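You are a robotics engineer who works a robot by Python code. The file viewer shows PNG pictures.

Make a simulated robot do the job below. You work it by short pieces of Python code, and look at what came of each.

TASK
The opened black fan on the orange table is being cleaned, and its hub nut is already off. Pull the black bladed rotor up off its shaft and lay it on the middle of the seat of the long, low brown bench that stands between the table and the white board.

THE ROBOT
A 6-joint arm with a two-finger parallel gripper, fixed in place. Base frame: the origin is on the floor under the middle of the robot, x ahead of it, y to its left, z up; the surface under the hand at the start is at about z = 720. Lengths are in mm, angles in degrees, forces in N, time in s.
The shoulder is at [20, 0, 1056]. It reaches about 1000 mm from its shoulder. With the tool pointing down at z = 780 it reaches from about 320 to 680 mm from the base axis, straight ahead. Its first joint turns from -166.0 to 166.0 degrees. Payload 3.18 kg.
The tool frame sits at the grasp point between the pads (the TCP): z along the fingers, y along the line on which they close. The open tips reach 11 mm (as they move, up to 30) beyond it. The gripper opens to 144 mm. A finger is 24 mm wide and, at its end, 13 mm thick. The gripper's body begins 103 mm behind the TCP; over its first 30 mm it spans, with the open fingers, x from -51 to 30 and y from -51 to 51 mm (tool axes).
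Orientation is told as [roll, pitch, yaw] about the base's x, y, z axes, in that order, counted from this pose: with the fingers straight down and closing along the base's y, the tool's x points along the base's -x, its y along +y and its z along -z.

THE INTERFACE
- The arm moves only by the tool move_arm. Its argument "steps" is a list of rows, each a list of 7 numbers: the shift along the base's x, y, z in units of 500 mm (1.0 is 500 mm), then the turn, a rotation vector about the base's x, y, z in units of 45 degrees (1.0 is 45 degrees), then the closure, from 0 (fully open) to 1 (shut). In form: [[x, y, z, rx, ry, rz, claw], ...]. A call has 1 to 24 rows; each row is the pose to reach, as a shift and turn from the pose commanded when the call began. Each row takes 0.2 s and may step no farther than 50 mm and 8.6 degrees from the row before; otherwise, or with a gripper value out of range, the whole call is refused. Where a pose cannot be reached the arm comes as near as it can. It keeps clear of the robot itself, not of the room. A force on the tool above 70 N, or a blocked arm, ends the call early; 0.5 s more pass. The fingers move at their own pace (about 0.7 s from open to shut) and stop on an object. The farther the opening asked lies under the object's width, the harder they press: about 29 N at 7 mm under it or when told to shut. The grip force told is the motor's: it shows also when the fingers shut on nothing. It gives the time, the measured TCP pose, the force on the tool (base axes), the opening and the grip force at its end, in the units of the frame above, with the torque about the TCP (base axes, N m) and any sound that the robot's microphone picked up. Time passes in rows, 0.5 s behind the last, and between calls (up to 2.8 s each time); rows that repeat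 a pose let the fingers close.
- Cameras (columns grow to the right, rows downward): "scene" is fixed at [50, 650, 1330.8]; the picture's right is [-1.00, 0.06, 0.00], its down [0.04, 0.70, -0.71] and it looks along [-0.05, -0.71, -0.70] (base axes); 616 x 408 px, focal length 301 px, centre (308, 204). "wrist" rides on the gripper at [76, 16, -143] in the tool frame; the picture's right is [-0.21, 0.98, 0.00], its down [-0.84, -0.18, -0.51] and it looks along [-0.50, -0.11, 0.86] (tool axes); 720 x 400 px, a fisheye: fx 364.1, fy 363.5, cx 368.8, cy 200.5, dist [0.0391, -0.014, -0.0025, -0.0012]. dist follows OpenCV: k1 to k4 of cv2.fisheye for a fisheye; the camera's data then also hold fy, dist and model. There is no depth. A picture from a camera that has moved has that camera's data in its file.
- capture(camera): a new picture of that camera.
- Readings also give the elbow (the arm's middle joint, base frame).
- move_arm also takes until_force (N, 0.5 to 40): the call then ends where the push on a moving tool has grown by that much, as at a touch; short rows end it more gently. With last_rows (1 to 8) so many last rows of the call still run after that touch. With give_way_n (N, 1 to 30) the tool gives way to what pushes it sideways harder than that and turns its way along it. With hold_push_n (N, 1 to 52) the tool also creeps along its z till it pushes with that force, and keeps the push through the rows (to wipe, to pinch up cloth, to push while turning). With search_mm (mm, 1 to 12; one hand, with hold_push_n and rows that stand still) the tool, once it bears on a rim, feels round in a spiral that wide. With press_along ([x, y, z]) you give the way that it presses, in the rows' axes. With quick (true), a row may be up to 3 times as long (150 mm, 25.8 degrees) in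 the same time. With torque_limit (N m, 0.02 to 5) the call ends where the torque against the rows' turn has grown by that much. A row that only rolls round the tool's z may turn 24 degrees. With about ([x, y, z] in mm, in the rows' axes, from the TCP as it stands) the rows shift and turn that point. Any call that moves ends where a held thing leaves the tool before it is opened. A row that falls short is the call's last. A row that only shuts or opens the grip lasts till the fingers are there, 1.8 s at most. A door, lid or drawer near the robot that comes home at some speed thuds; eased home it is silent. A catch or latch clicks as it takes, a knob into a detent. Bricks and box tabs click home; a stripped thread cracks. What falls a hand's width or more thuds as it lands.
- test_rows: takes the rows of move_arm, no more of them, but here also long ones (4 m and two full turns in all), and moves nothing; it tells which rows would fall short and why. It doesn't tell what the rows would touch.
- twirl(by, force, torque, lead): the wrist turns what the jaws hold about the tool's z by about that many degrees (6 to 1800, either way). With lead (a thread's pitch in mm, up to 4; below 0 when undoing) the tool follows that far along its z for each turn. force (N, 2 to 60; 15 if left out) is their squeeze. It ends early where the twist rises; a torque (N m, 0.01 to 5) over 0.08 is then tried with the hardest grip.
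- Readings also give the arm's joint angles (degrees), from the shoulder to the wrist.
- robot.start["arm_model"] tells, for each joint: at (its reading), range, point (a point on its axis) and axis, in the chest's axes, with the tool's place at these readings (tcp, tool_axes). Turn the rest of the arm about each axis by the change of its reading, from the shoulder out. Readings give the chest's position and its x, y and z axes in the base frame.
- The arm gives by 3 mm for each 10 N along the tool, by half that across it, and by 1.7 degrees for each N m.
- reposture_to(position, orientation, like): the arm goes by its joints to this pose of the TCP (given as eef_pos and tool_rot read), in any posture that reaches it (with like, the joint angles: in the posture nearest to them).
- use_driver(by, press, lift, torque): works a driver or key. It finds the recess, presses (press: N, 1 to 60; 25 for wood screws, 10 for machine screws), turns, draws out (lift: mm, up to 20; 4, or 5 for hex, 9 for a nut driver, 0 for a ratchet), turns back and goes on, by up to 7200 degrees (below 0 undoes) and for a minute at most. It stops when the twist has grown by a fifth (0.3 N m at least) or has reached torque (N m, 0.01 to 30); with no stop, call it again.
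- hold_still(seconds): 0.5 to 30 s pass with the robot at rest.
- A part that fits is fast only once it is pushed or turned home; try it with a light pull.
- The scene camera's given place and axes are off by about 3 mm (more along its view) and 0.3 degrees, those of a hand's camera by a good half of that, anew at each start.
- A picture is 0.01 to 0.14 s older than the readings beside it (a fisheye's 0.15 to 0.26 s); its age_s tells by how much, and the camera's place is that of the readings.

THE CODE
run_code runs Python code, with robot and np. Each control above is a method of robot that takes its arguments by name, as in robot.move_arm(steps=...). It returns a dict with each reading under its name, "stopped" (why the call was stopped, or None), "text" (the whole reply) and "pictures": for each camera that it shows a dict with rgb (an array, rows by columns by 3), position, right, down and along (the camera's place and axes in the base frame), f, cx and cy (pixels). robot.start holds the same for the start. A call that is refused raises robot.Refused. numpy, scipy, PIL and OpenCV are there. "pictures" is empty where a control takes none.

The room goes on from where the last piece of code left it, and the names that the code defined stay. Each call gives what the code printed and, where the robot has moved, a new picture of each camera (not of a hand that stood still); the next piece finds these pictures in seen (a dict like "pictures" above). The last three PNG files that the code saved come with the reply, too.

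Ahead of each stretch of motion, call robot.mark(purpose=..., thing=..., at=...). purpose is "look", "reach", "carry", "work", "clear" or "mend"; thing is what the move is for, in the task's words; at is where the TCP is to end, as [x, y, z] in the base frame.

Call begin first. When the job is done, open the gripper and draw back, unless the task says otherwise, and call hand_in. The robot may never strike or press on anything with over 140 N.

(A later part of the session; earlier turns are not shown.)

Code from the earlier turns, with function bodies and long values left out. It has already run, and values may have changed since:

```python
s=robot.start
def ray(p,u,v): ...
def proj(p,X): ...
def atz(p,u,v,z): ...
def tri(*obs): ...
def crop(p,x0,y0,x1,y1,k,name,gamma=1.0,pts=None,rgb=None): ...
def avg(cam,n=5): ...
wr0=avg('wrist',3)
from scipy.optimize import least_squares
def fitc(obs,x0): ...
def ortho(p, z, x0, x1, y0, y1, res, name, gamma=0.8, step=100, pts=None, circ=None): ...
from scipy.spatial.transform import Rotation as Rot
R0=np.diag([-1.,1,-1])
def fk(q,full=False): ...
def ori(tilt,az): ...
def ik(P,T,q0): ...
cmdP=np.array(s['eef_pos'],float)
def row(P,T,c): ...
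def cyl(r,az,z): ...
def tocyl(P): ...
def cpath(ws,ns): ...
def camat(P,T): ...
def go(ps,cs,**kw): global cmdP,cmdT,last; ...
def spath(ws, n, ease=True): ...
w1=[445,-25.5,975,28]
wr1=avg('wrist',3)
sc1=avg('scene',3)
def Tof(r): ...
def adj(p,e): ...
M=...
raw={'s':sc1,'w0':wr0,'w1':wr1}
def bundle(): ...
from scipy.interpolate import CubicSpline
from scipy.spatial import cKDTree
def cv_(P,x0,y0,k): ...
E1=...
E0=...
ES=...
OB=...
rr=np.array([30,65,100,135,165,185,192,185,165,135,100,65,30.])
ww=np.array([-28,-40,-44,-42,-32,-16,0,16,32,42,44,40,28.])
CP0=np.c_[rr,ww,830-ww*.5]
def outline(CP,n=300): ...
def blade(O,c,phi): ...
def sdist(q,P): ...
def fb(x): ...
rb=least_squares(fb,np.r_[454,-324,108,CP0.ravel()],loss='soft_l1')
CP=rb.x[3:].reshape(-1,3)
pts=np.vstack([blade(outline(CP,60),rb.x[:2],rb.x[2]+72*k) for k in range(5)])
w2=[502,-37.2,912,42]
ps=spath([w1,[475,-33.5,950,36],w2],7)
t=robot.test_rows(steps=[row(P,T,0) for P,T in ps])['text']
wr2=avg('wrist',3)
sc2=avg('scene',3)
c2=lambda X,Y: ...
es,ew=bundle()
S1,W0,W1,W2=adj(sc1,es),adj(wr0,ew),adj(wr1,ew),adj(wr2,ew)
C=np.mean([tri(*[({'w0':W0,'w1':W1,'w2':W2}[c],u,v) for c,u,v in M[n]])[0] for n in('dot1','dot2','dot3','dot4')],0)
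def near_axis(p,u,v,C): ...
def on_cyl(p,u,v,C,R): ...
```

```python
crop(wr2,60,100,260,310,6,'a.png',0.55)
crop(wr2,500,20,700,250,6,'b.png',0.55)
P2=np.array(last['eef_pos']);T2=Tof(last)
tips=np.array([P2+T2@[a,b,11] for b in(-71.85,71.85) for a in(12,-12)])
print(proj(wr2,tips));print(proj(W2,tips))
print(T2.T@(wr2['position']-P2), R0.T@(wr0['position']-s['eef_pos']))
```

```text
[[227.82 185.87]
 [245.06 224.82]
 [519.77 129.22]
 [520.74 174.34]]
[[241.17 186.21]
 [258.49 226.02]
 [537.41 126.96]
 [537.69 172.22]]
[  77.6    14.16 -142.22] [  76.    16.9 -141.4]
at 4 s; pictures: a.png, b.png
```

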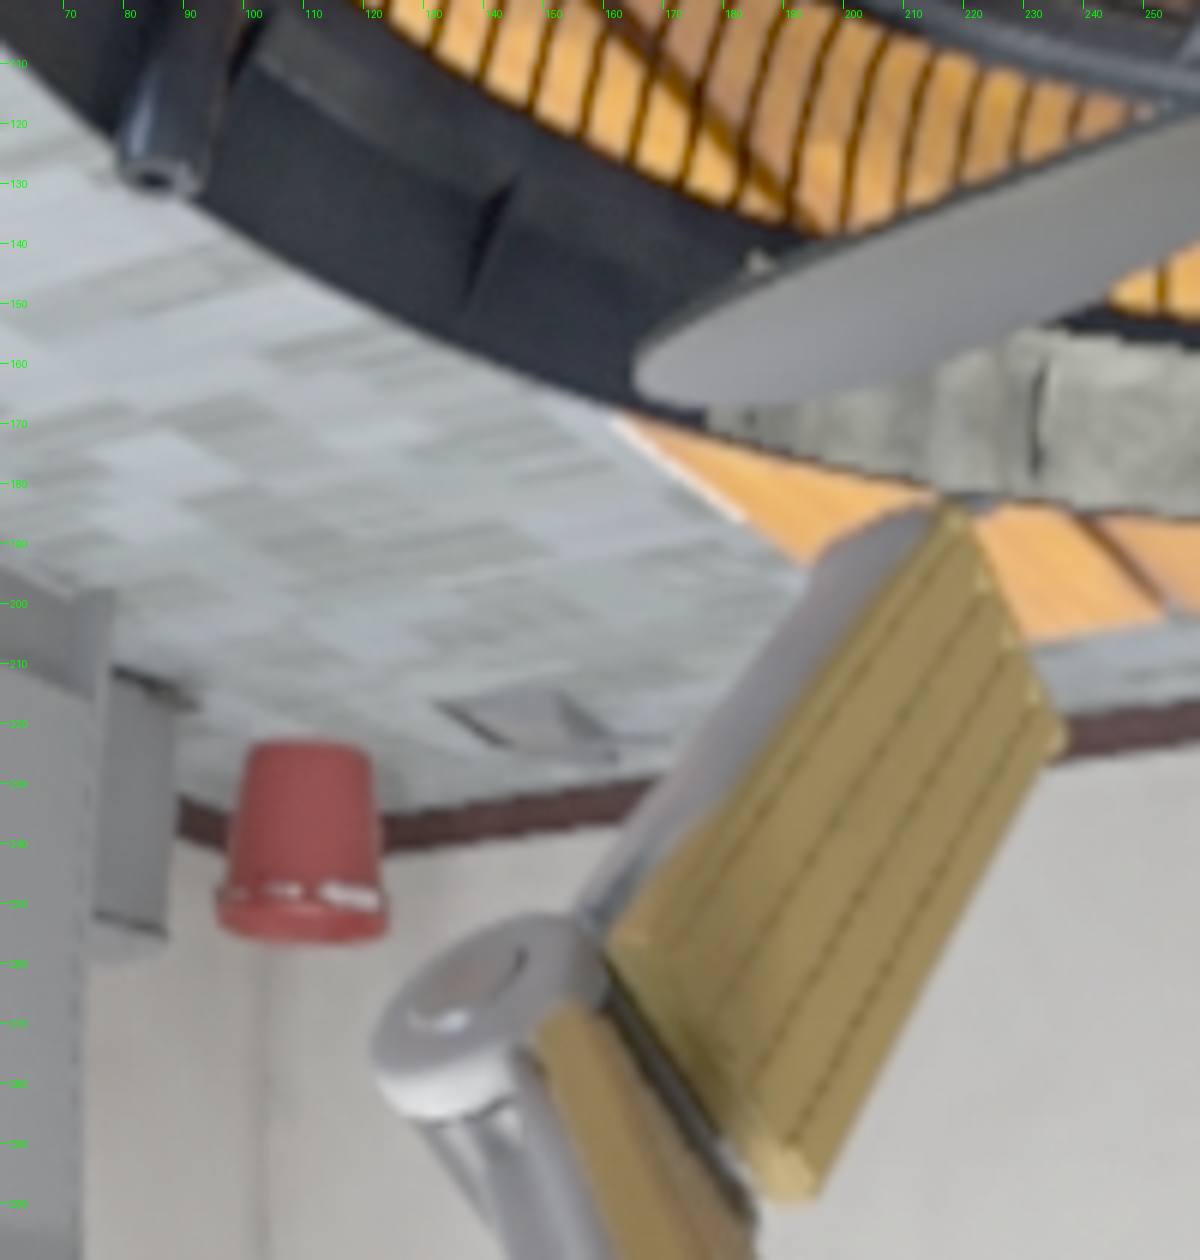

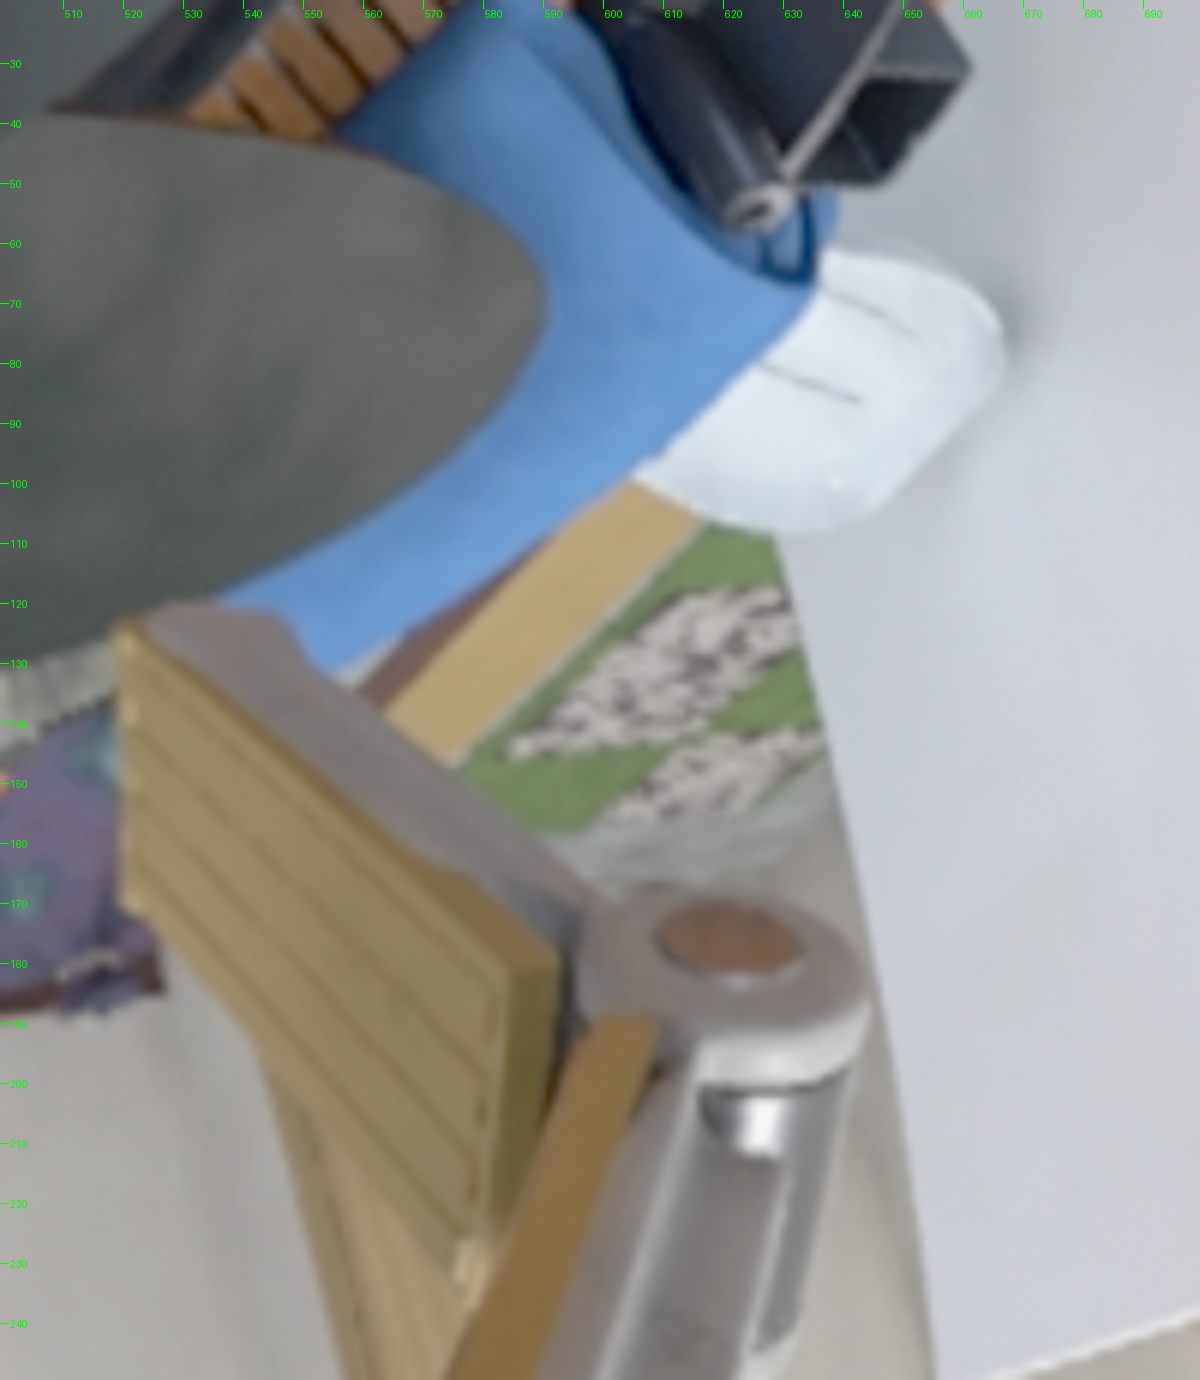

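```python
c=robot.capture(camera='wrist');print(c['text']);print(c['pictures']['wrist']['position'],wr2['position'],last['pictures']['wrist']['position'] if last['pictures'] else None)
print(fk(last['joint angles'])[0],cmdP)
for p,T in((wr0,R0),(wr1,Rot.from_euler('xyz',[0.3,-28,-25.6],degrees=True).as_matrix()@R0),(wr2,T2)):
    print(np.round(T.T@p['right'],4)*100,np.round(T.T@p['along'],4)*100)
M['boss'][-1]=('w2',85,129.3);M['boss3'][-1]=('w2',625.5,54)
def bundle2():
    names=list(M);ks=list(raw)
    X0=np.array([tri(*[(raw[c],u,v) for c,u,v in M[n]])[0] for n in names]);n0=6*len(ks)+6
    def cams(x): return {k:adj(raw[k],x[6*i:6*i+6]+(0 if k=='s' else x[n0-6:n0])) for i,k in enumerate(ks)}
    sig=np.r_[[3,3,5,.3,.3,.3],[1.2,1.2,1.2,.2,.2,.2]*(len(ks)-1),[1.7,1.7,2,.17,.17,.17]]
    def f(x):
        cs=cams(x);X=x[n0:].reshape(-1,3);o=[]
        for n,P in zip(names,X):
            for c,u,v in M[n]: o+=list((proj(cs[c],P)[0]-[u,v])/0.7)
        return np.r_[o,x[:n0]/sig]
    r=least_squares(f,np.r_[np.zeros(n0),X0.ravel()])
    print(r.x[:n0].reshape(-1,6),np.abs(r.fun).max())
    X=dict(zip(names,r.x[n0:].reshape(-1,3)))
    for n in names:print(n,X[n].round(1))
    return cams(r.x),X
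cams,X=bundle2()
C=np.mean([X[n] for n in('dot1','dot2','dot3','dot4')],0);print(C,tocyl(C))
print(proj(cams['w2'],tips))
```

```text
taken
[ 307.8 -200.4  965.8] [ 307.8 -200.4  965.8] None
[ 420.31 -303.45  911.56] [ 419.86 -303.51  912.  ]
[-20.85  97.8    0.  ] [-49.74 -10.6   86.1 ]
[-20.77  97.82   0.07] [-49.48 -10.57  86.25]
[-20.88  97.8   -0.01] [-49.78 -10.63  86.07]
[[ 1.34  0.56 -0.33 -0.    0.29 -0.05]
 [-0.22  0.58  0.62 -0.12 -0.08  0.24]
 [-0.17 -0.65 -0.63  0.14  0.17 -0.17]
 [ 0.18  0.55  0.08 -0.05  0.05  0.04]
 [-0.41  0.97  0.2  -0.03  0.1   0.08]] 1.438300332076941
dot1 [ 424.2 -348.8  867.7]
dot2 [ 435.8 -299.3  867.7]
scr [ 398.3 -311.1  771.3]
scr2 [ 399.1 -273.8  735.3]
scr3 [ 383.6 -362.4  736.7]
boss [ 301.3 -479.5  815.6]
boss2 [ 452.3 -552.5  810.1]
boss3 [ 604.  -173.2  814.1]
boss4 [ 238.8 -331.7  814.9]
knot3 [1017.3   31.6  471.3]
shaft [ 454.3 -328.9  881.4]
knot [799.1 104.8 442.7]
knot2 [562.4 207.7 435.9]
glove [628.9 186.6 450.7]
tip [471.8 340.9 448.2]
corner [380.7 318.8 441.6]
table [360. 127. 720.]
tb [395.5 -19.7 720.3]
tb2 [568.9 -87.3 729.6]
dot3 [ 484.8 -309.9  868.2]
dot4 [ 474.2 -360.4  867.9]
[ 454.73 -329.59  867.86] [545.55 -37.17 867.86]
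[[227.08 182.62]
 [244.36 221.79]
 [519.23 125.21]
 [520.33 170.51]]
at 4 s; pictures: none, as the robot has not moved
```

```python
w3=[543,-37.08,867,42]
ps=spath([w2,[526,-37.1,890,42],w3],5)
robot.mark(purpose='reach',thing='black bladed rotor',at=[float(v) for v in cyl(*w3[:3])])
r=go(ps+[ps[-1]]*3,[0.02,0.05,0.08,0.1,0.1,0.2,0.3,0.5])
wr3=avg('wrist',2);sc3=avg('scene',2)
crop(wr3,100,30,620,330,3,'a.png',0.6)
crop(sc3,90,40,250,180,8,'b.png',0.7)
```

```text
clock: 6.7
eef_pos: [454.5, -326.2, 866.8]
tool_rot: [0.1, -42.0, -37.2]
force: [0.3, 1.4, 0.2]
mean force: [0.08, 0.67, 0.21]
torque: [-0.02, -0.03, 0.0]
gripper_width: 99.6
grasp_force: 28.8
joint angles: [36.9, 30.4, 0.0, 132.9, 0.1, -25.3, 0.1]
elbow: [207.8, -137.0, 1377.4]
joints allow a turn about the tool's z of: [170.0, -170.0]
chest position: [0.6, -0.1, 1056.0]
chest axes: [[1.0, 0.0, 0.0], [0.0, 1.0, 0.0], [0.0, 0.0, 1.0]]
at 7 s; pictures: scene, wrist, a.png, b.png
```

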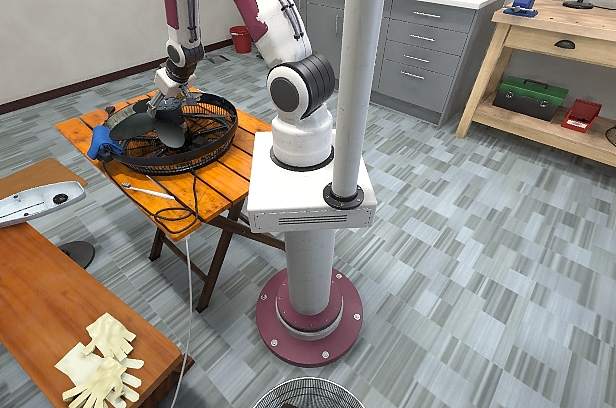

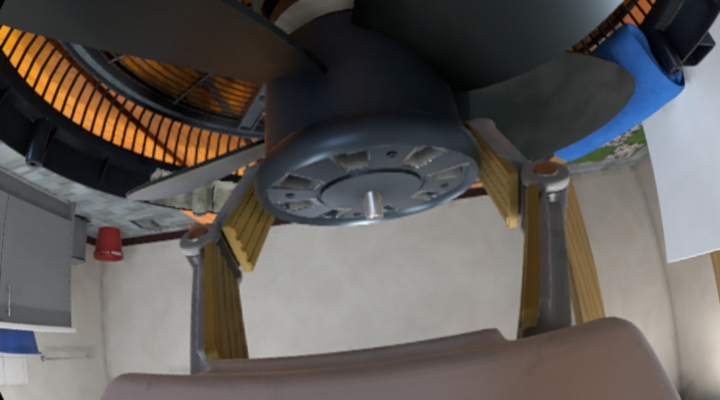

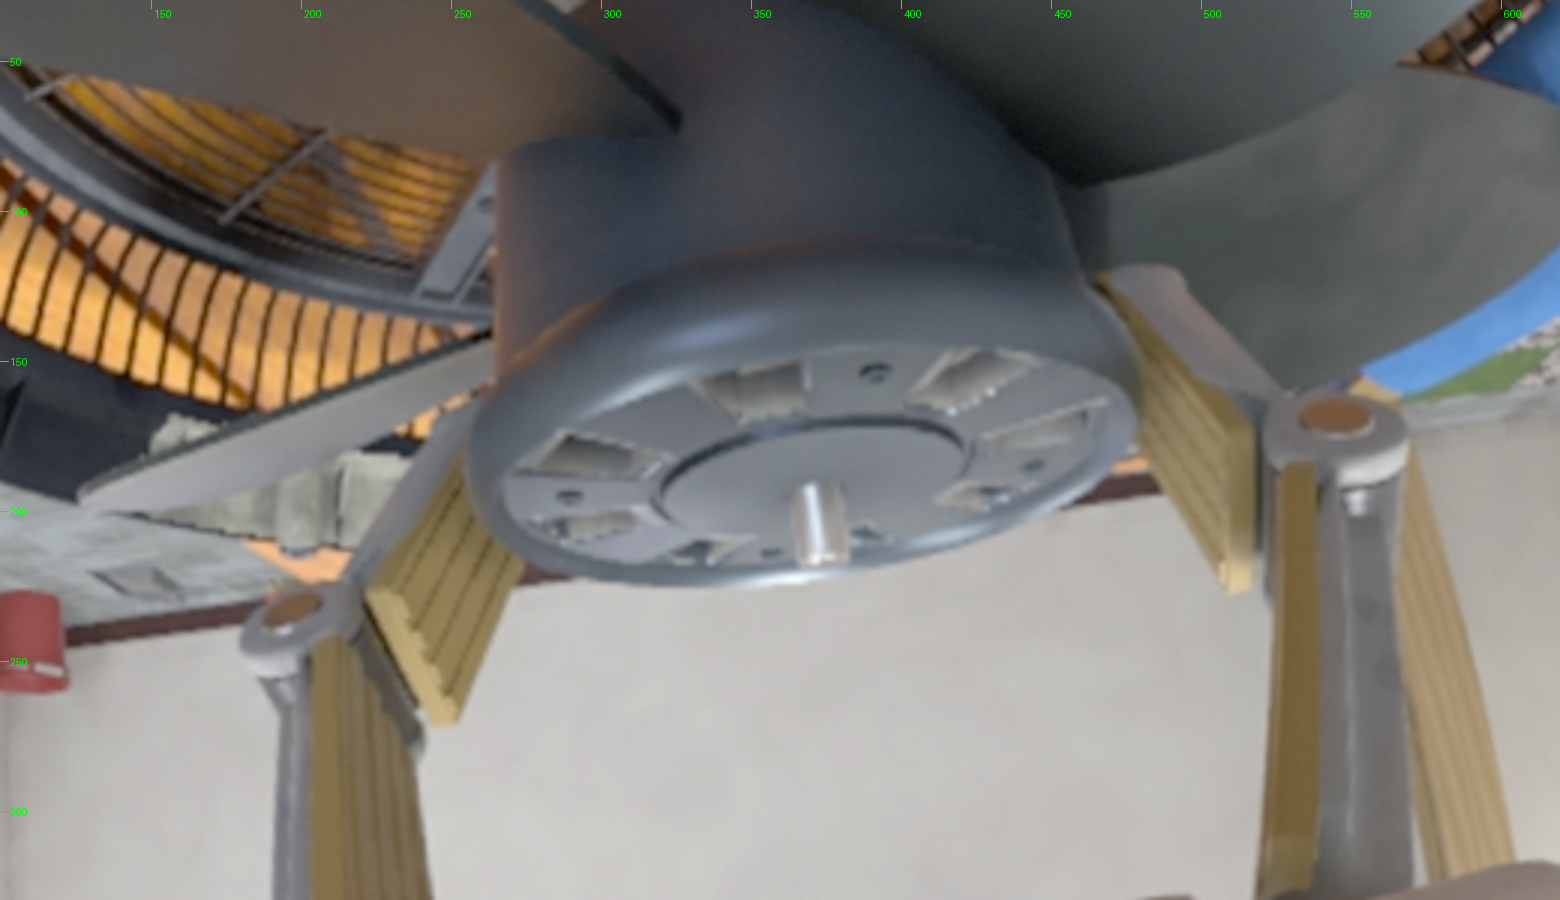

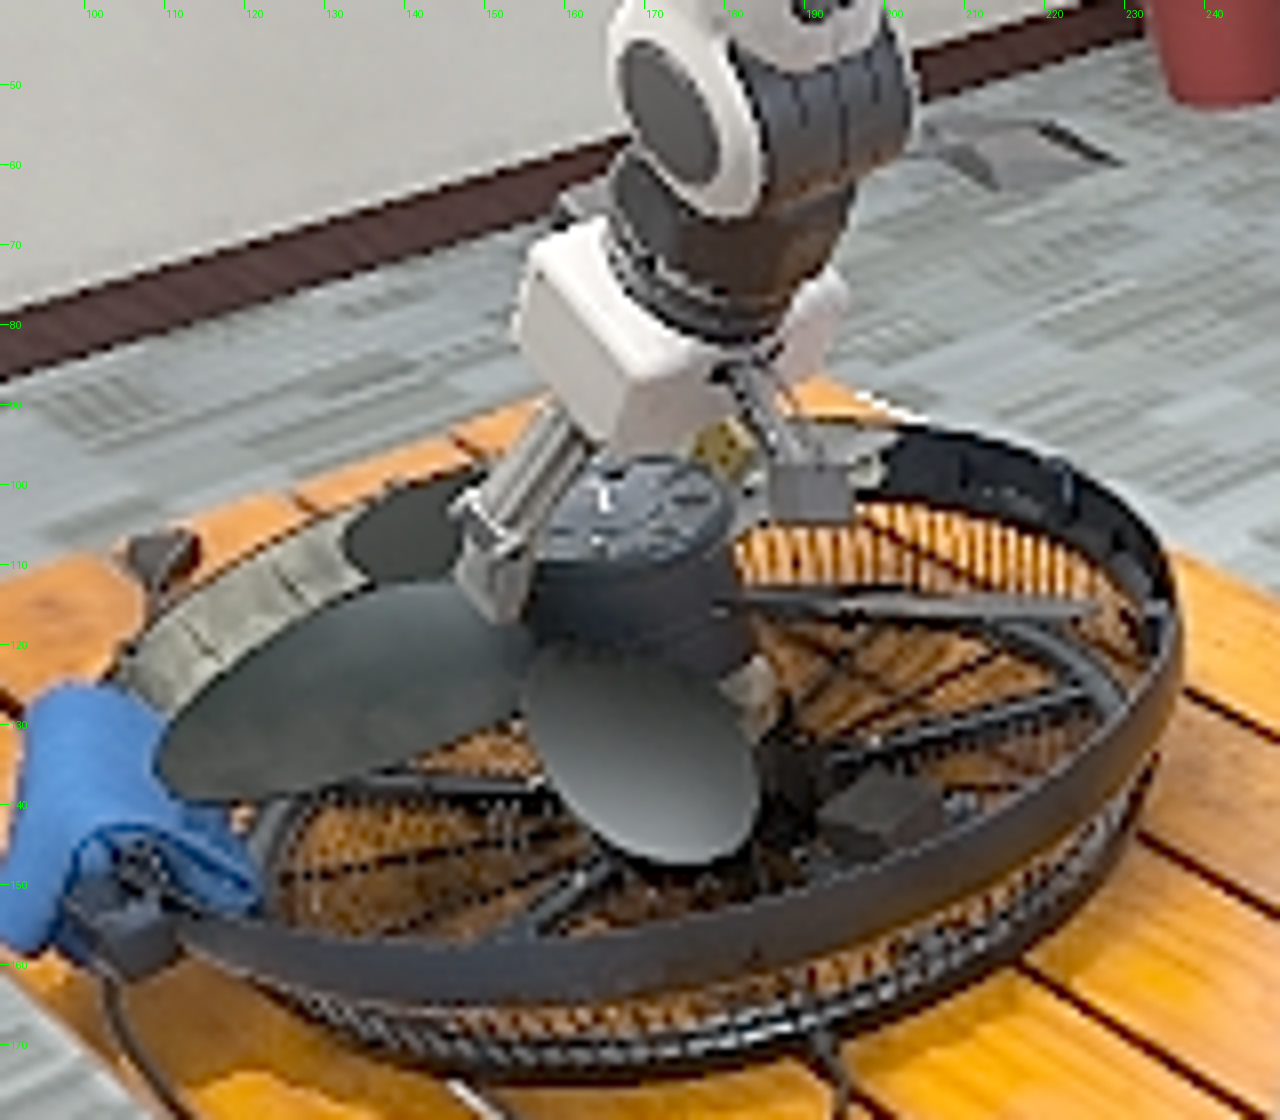

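```python
robot.mark(purpose='work',thing='black bladed rotor, up off its shaft',at=[float(v) for v in cyl(543,-37.08,972)])
T3=ori(42,-37.08)
ps=[(cyl(543,-37.08,867+d),T3) for d in (3,7,12,17,22,27)]
r=go(ps,0.5,until_force=28)
wr4=avg('wrist',2);sc4=avg('scene',2)
crop(sc4,90,40,250,180,8,'b.png',0.7)
```

```text
clock: 8.4
eef_pos: [454.5, -327.3, 893.9]
tool_rot: [0.0, -42.0, -37.2]
force: [0.0, -0.1, -0.1]
torque: [0.0, 0.03, 0.0]
gripper_width: 100.0
grasp_force: 0.0
joint angles: [37.0, 26.3, 0.0, 132.7, 0.1, -20.9, 0.1]
elbow: [187.6, -126.9, 1392.4]
joints allow a turn about the tool's z of: [170.0, -170.0]
chest position: [0.6, -0.1, 1056.0]
chest axes: [[1.0, 0.0, 0.0], [0.0, 1.0, 0.0], [0.0, 0.0, 1.0]]
heard: pop
at 9 s; pictures: scene, wrist, b.png
```

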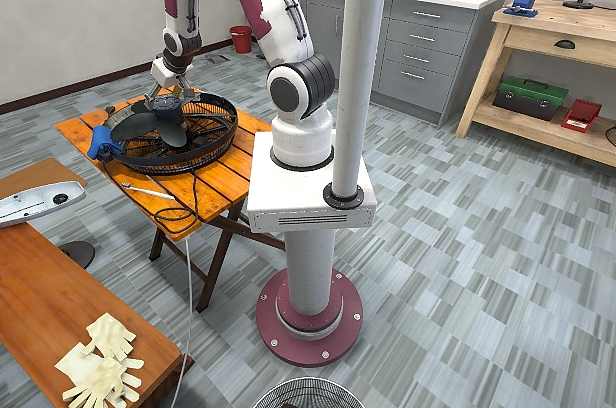

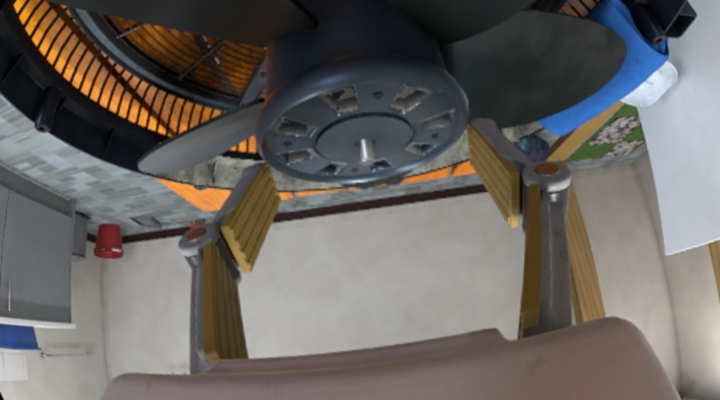

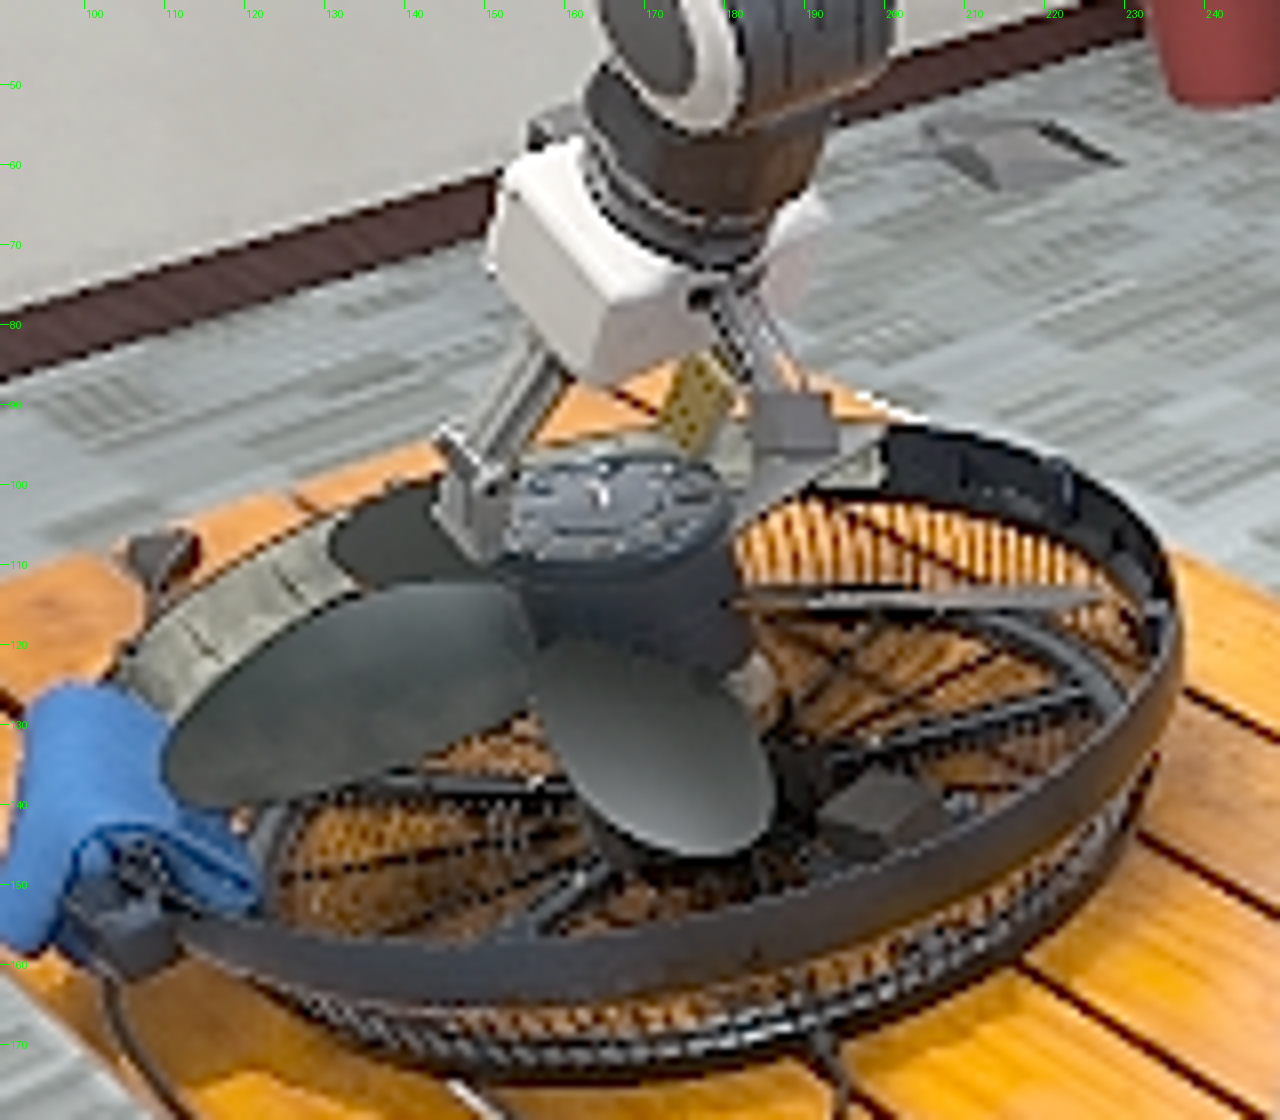

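```python
print({k:v for k,v in r.items() if k not in('pictures','text')})
crop(wr4,150,20,600,300,4,'a.png',0.55)
crop(wr3,150,20,600,300,4,'b.png',0.55)
print([m for m in dir(robot) if not m.startswith('_')])
print(proj(wr4,[X[n] for n in('dot1','dot2','dot3','dot4','shaft','boss','boss3')]))
print(proj(wr3,[X[n] for n in('dot1','dot2','dot3','dot4','shaft','boss','boss3')]))
```

```text
{'stopped': None, 'clock': 8.4, 'eef_pos': [454.5, -327.3, 893.9], 'tool_rot': [0.0, -42.0, -37.2], 'force': [0.0, -0.1, -0.1], 'torque': [0.0, 0.03, 0.0], 'gripper_width': 100.0, 'grasp_force': 0.0, 'joint angles': [37.0, 26.3, 0.0, 132.7, 0.1, -20.9, 0.1], 'elbow': [187.6, -126.9, 1392.4], "joints allow a turn about the tool's z of": [170.0, -170.0], 'chest position': [0.6, -0.1, 1056.0], 'chest axes': [[1.0, 0.0, 0.0], [0.0, 1.0, 0.0], [0.0, 0.0, 1.0]], 'heard': 'pop'}
['Refused', 'start']
[[284.4  145.08]
 [376.5   99.34]
 [429.74 140.36]
 [348.81 172.59]
 [364.37 166.92]
 [ 42.1  130.9 ]
 [655.34  43.87]]
[[284.94 200.72]
 [385.3  160.95]
 [439.64 190.82]
 [353.01 218.87]
 [370.69 223.92]
 [ 31.41 167.2 ]
 [673.07  74.85]]
at 9 s; pictures: a.png, b.png
```

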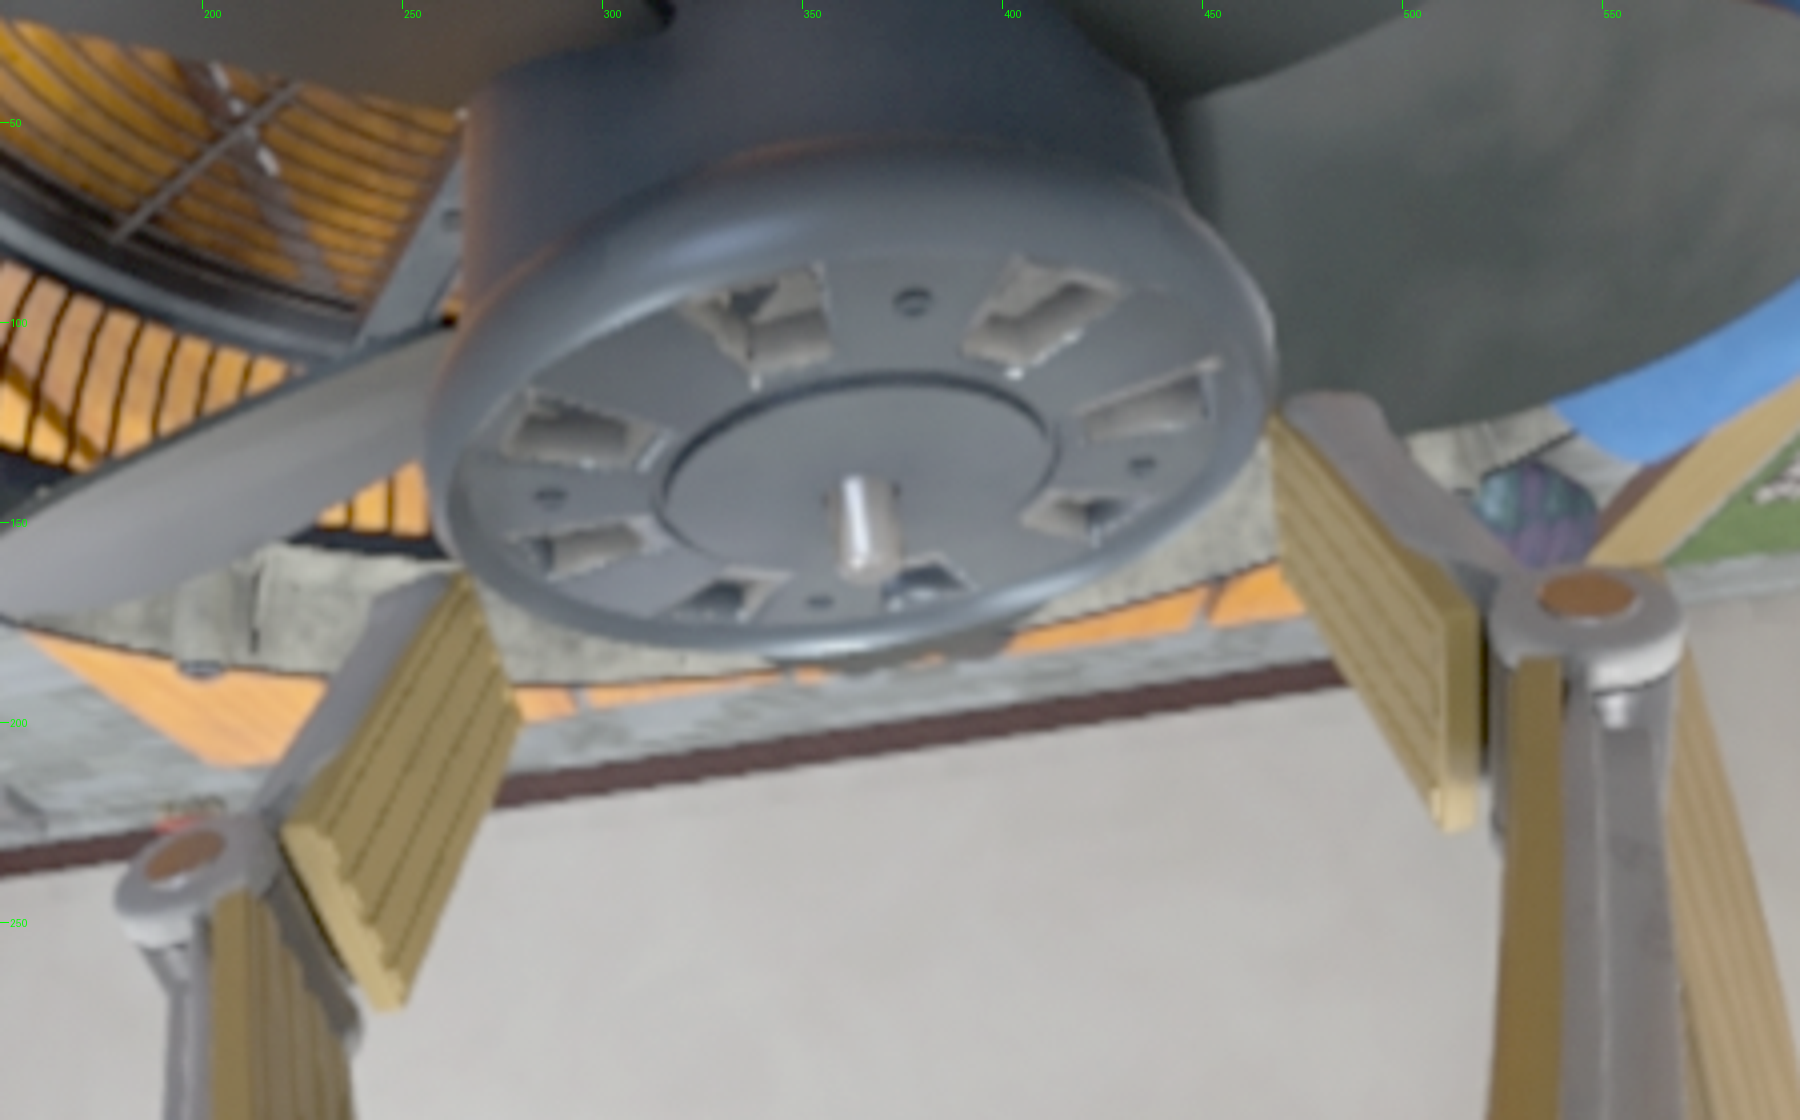

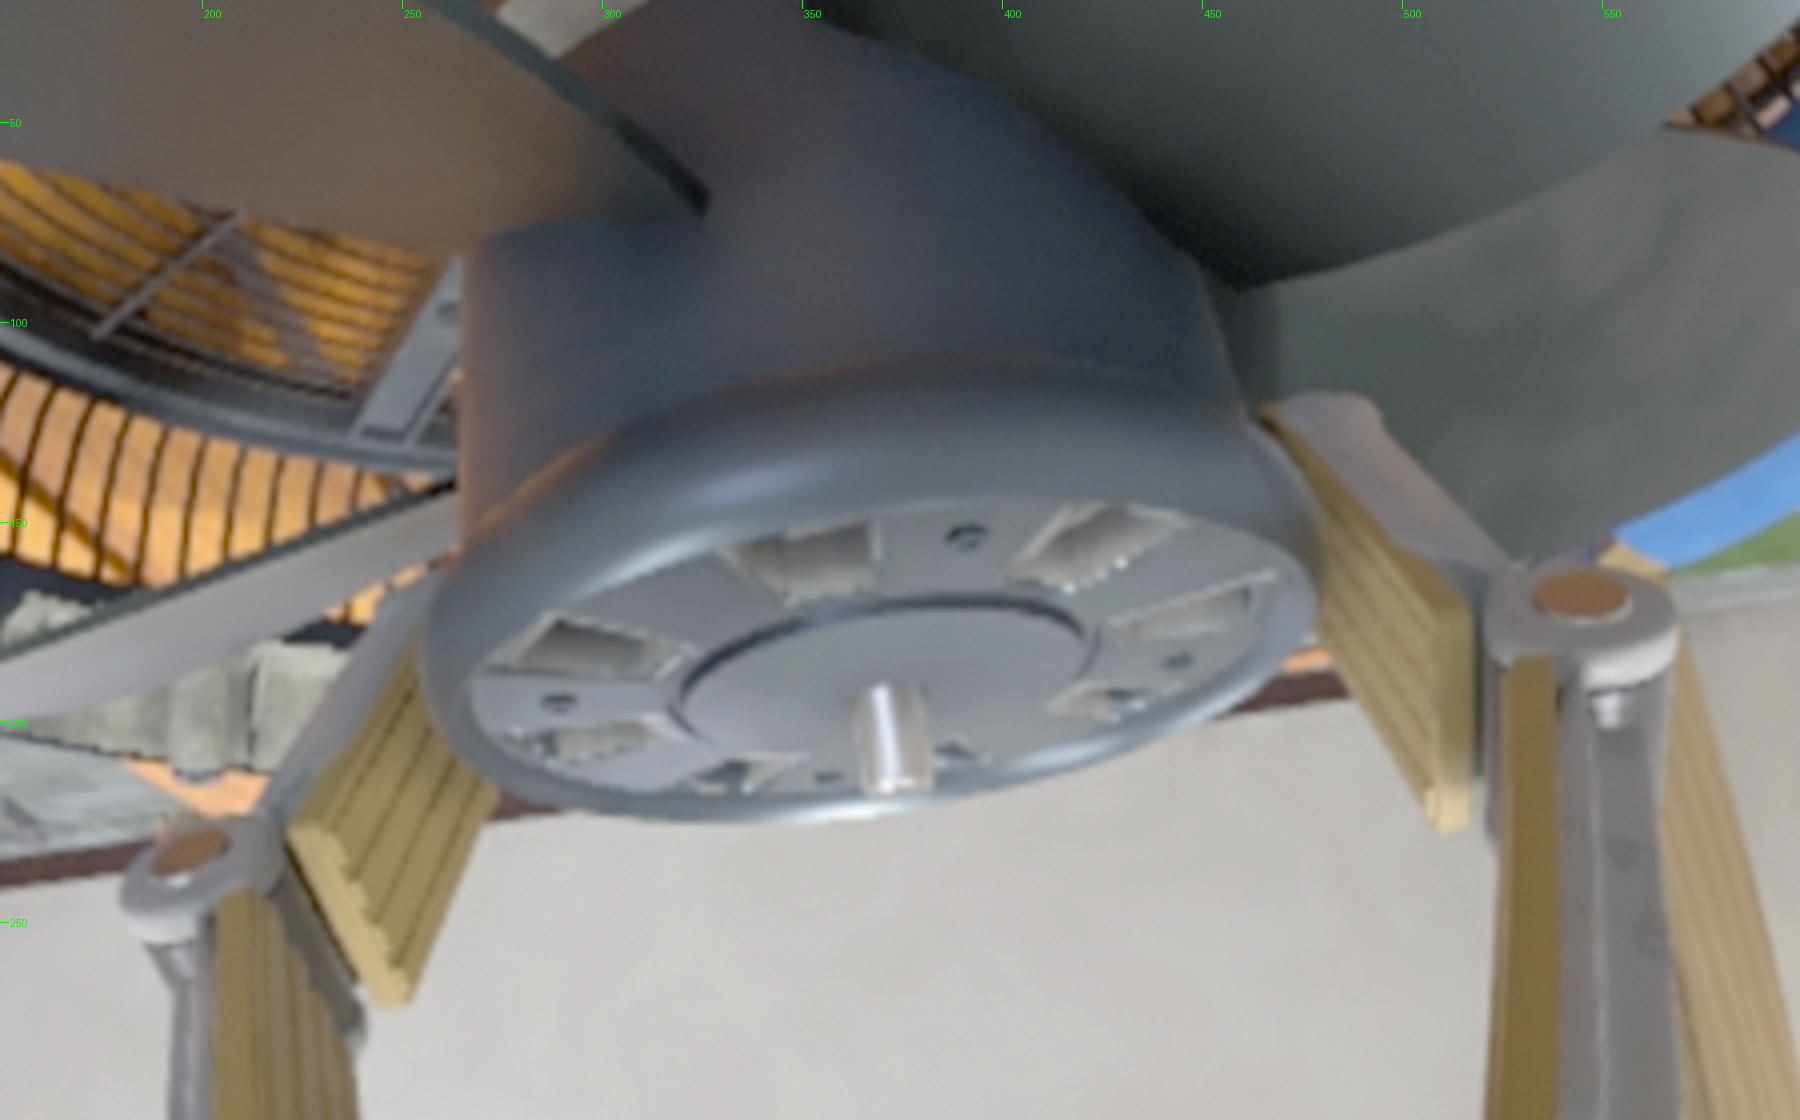

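```python
robot.mark(purpose='mend',thing='black bladed rotor, grip its hub again',at=[float(v) for v in cyl(543.5,-37.08,864)])
ps=[(cyl(543.5,-37.08,z),T3) for z in (894,894,888,877,868,864,864)]
ps[0]=ps[1]=(cmdP.copy(),T3)
r=go(ps[1:],[0.14,0.14,0.14,0.14,0.14,1.0])
wr5=avg('wrist',2)
crop(wr5,150,20,600,300,4,'a.png',0.55)
```

```text
clock: 12.0
eef_pos: [453.6, -327.8, 863.1]
tool_rot: [0.0, -42.0, -37.1]
force: [-0.4, 0.8, 1.6]
torque: [-0.01, -0.04, 0.01]
gripper_width: 98.7
grasp_force: 28.5
joint angles: [37.0, 30.9, 0.0, 132.9, 0.0, -25.8, 0.1]
elbow: [207.7, -144.8, 1372.6]
joints allow a turn about the tool's z of: [170.0, -170.0]
chest position: [0.6, -0.1, 1056.0]
chest axes: [[1.0, 0.0, 0.0], [0.0, 1.0, 0.0], [0.0, 0.0, 1.0]]
at 12 s; pictures: scene, wrist, a.png
```

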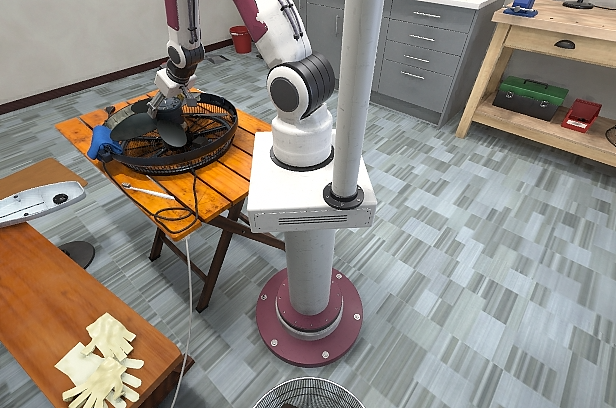

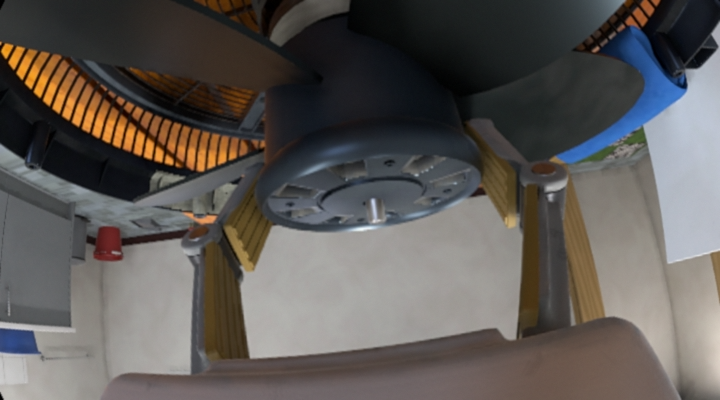

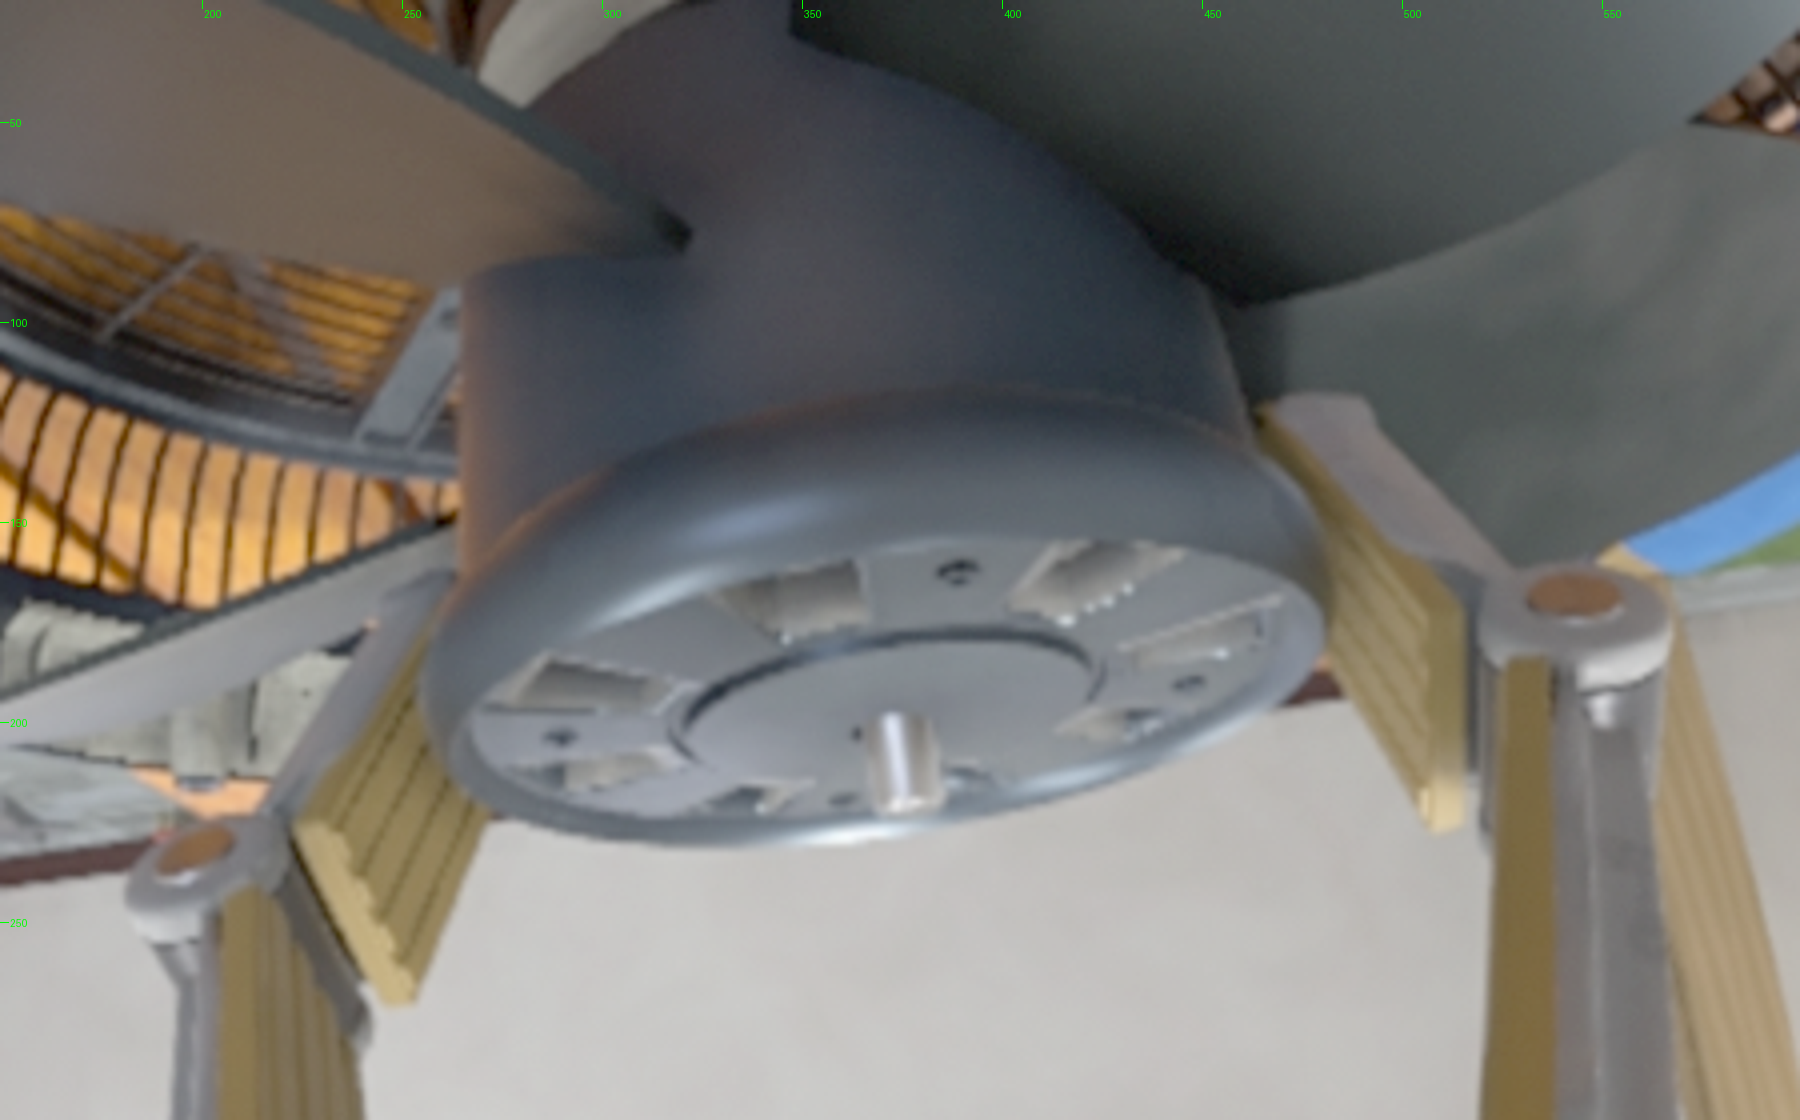

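```python
robot.mark(purpose='work',thing='black bladed rotor, up off its shaft',at=[float(v) for v in cyl(543.5,-37.08,972)])
ps=[(cyl(543.5,-37.08,864+d),T3) for d in (2,5,8,12)]
r=go(ps,1.0)
wr6=avg('wrist',2);sc6=avg('scene',2)
crop(wr6,150,20,600,300,4,'a.png',0.55)
crop(sc6,90,40,250,180,8,'b.png',0.7)
```

```text
clock: 13.4
eef_pos: [453.7, -326.4, 876.0]
tool_rot: [0.0, -42.0, -37.1]
force: [-0.2, -0.6, -2.7]
torque: [-0.03, 0.01, 0.0]
gripper_width: 98.7
grasp_force: 29.3
joint angles: [37.0, 29.1, 0.0, 132.8, 0.0, -24.0, 0.1]
elbow: [200.7, -136.1, 1380.5]
joints allow a turn about the tool's z of: [170.0, -170.0]
chest position: [0.6, -0.1, 1056.0]
chest axes: [[1.0, 0.0, 0.0], [0.0, 1.0, 0.0], [0.0, 0.0, 1.0]]
at 13 s; pictures: scene, wrist, a.png, b.png
```

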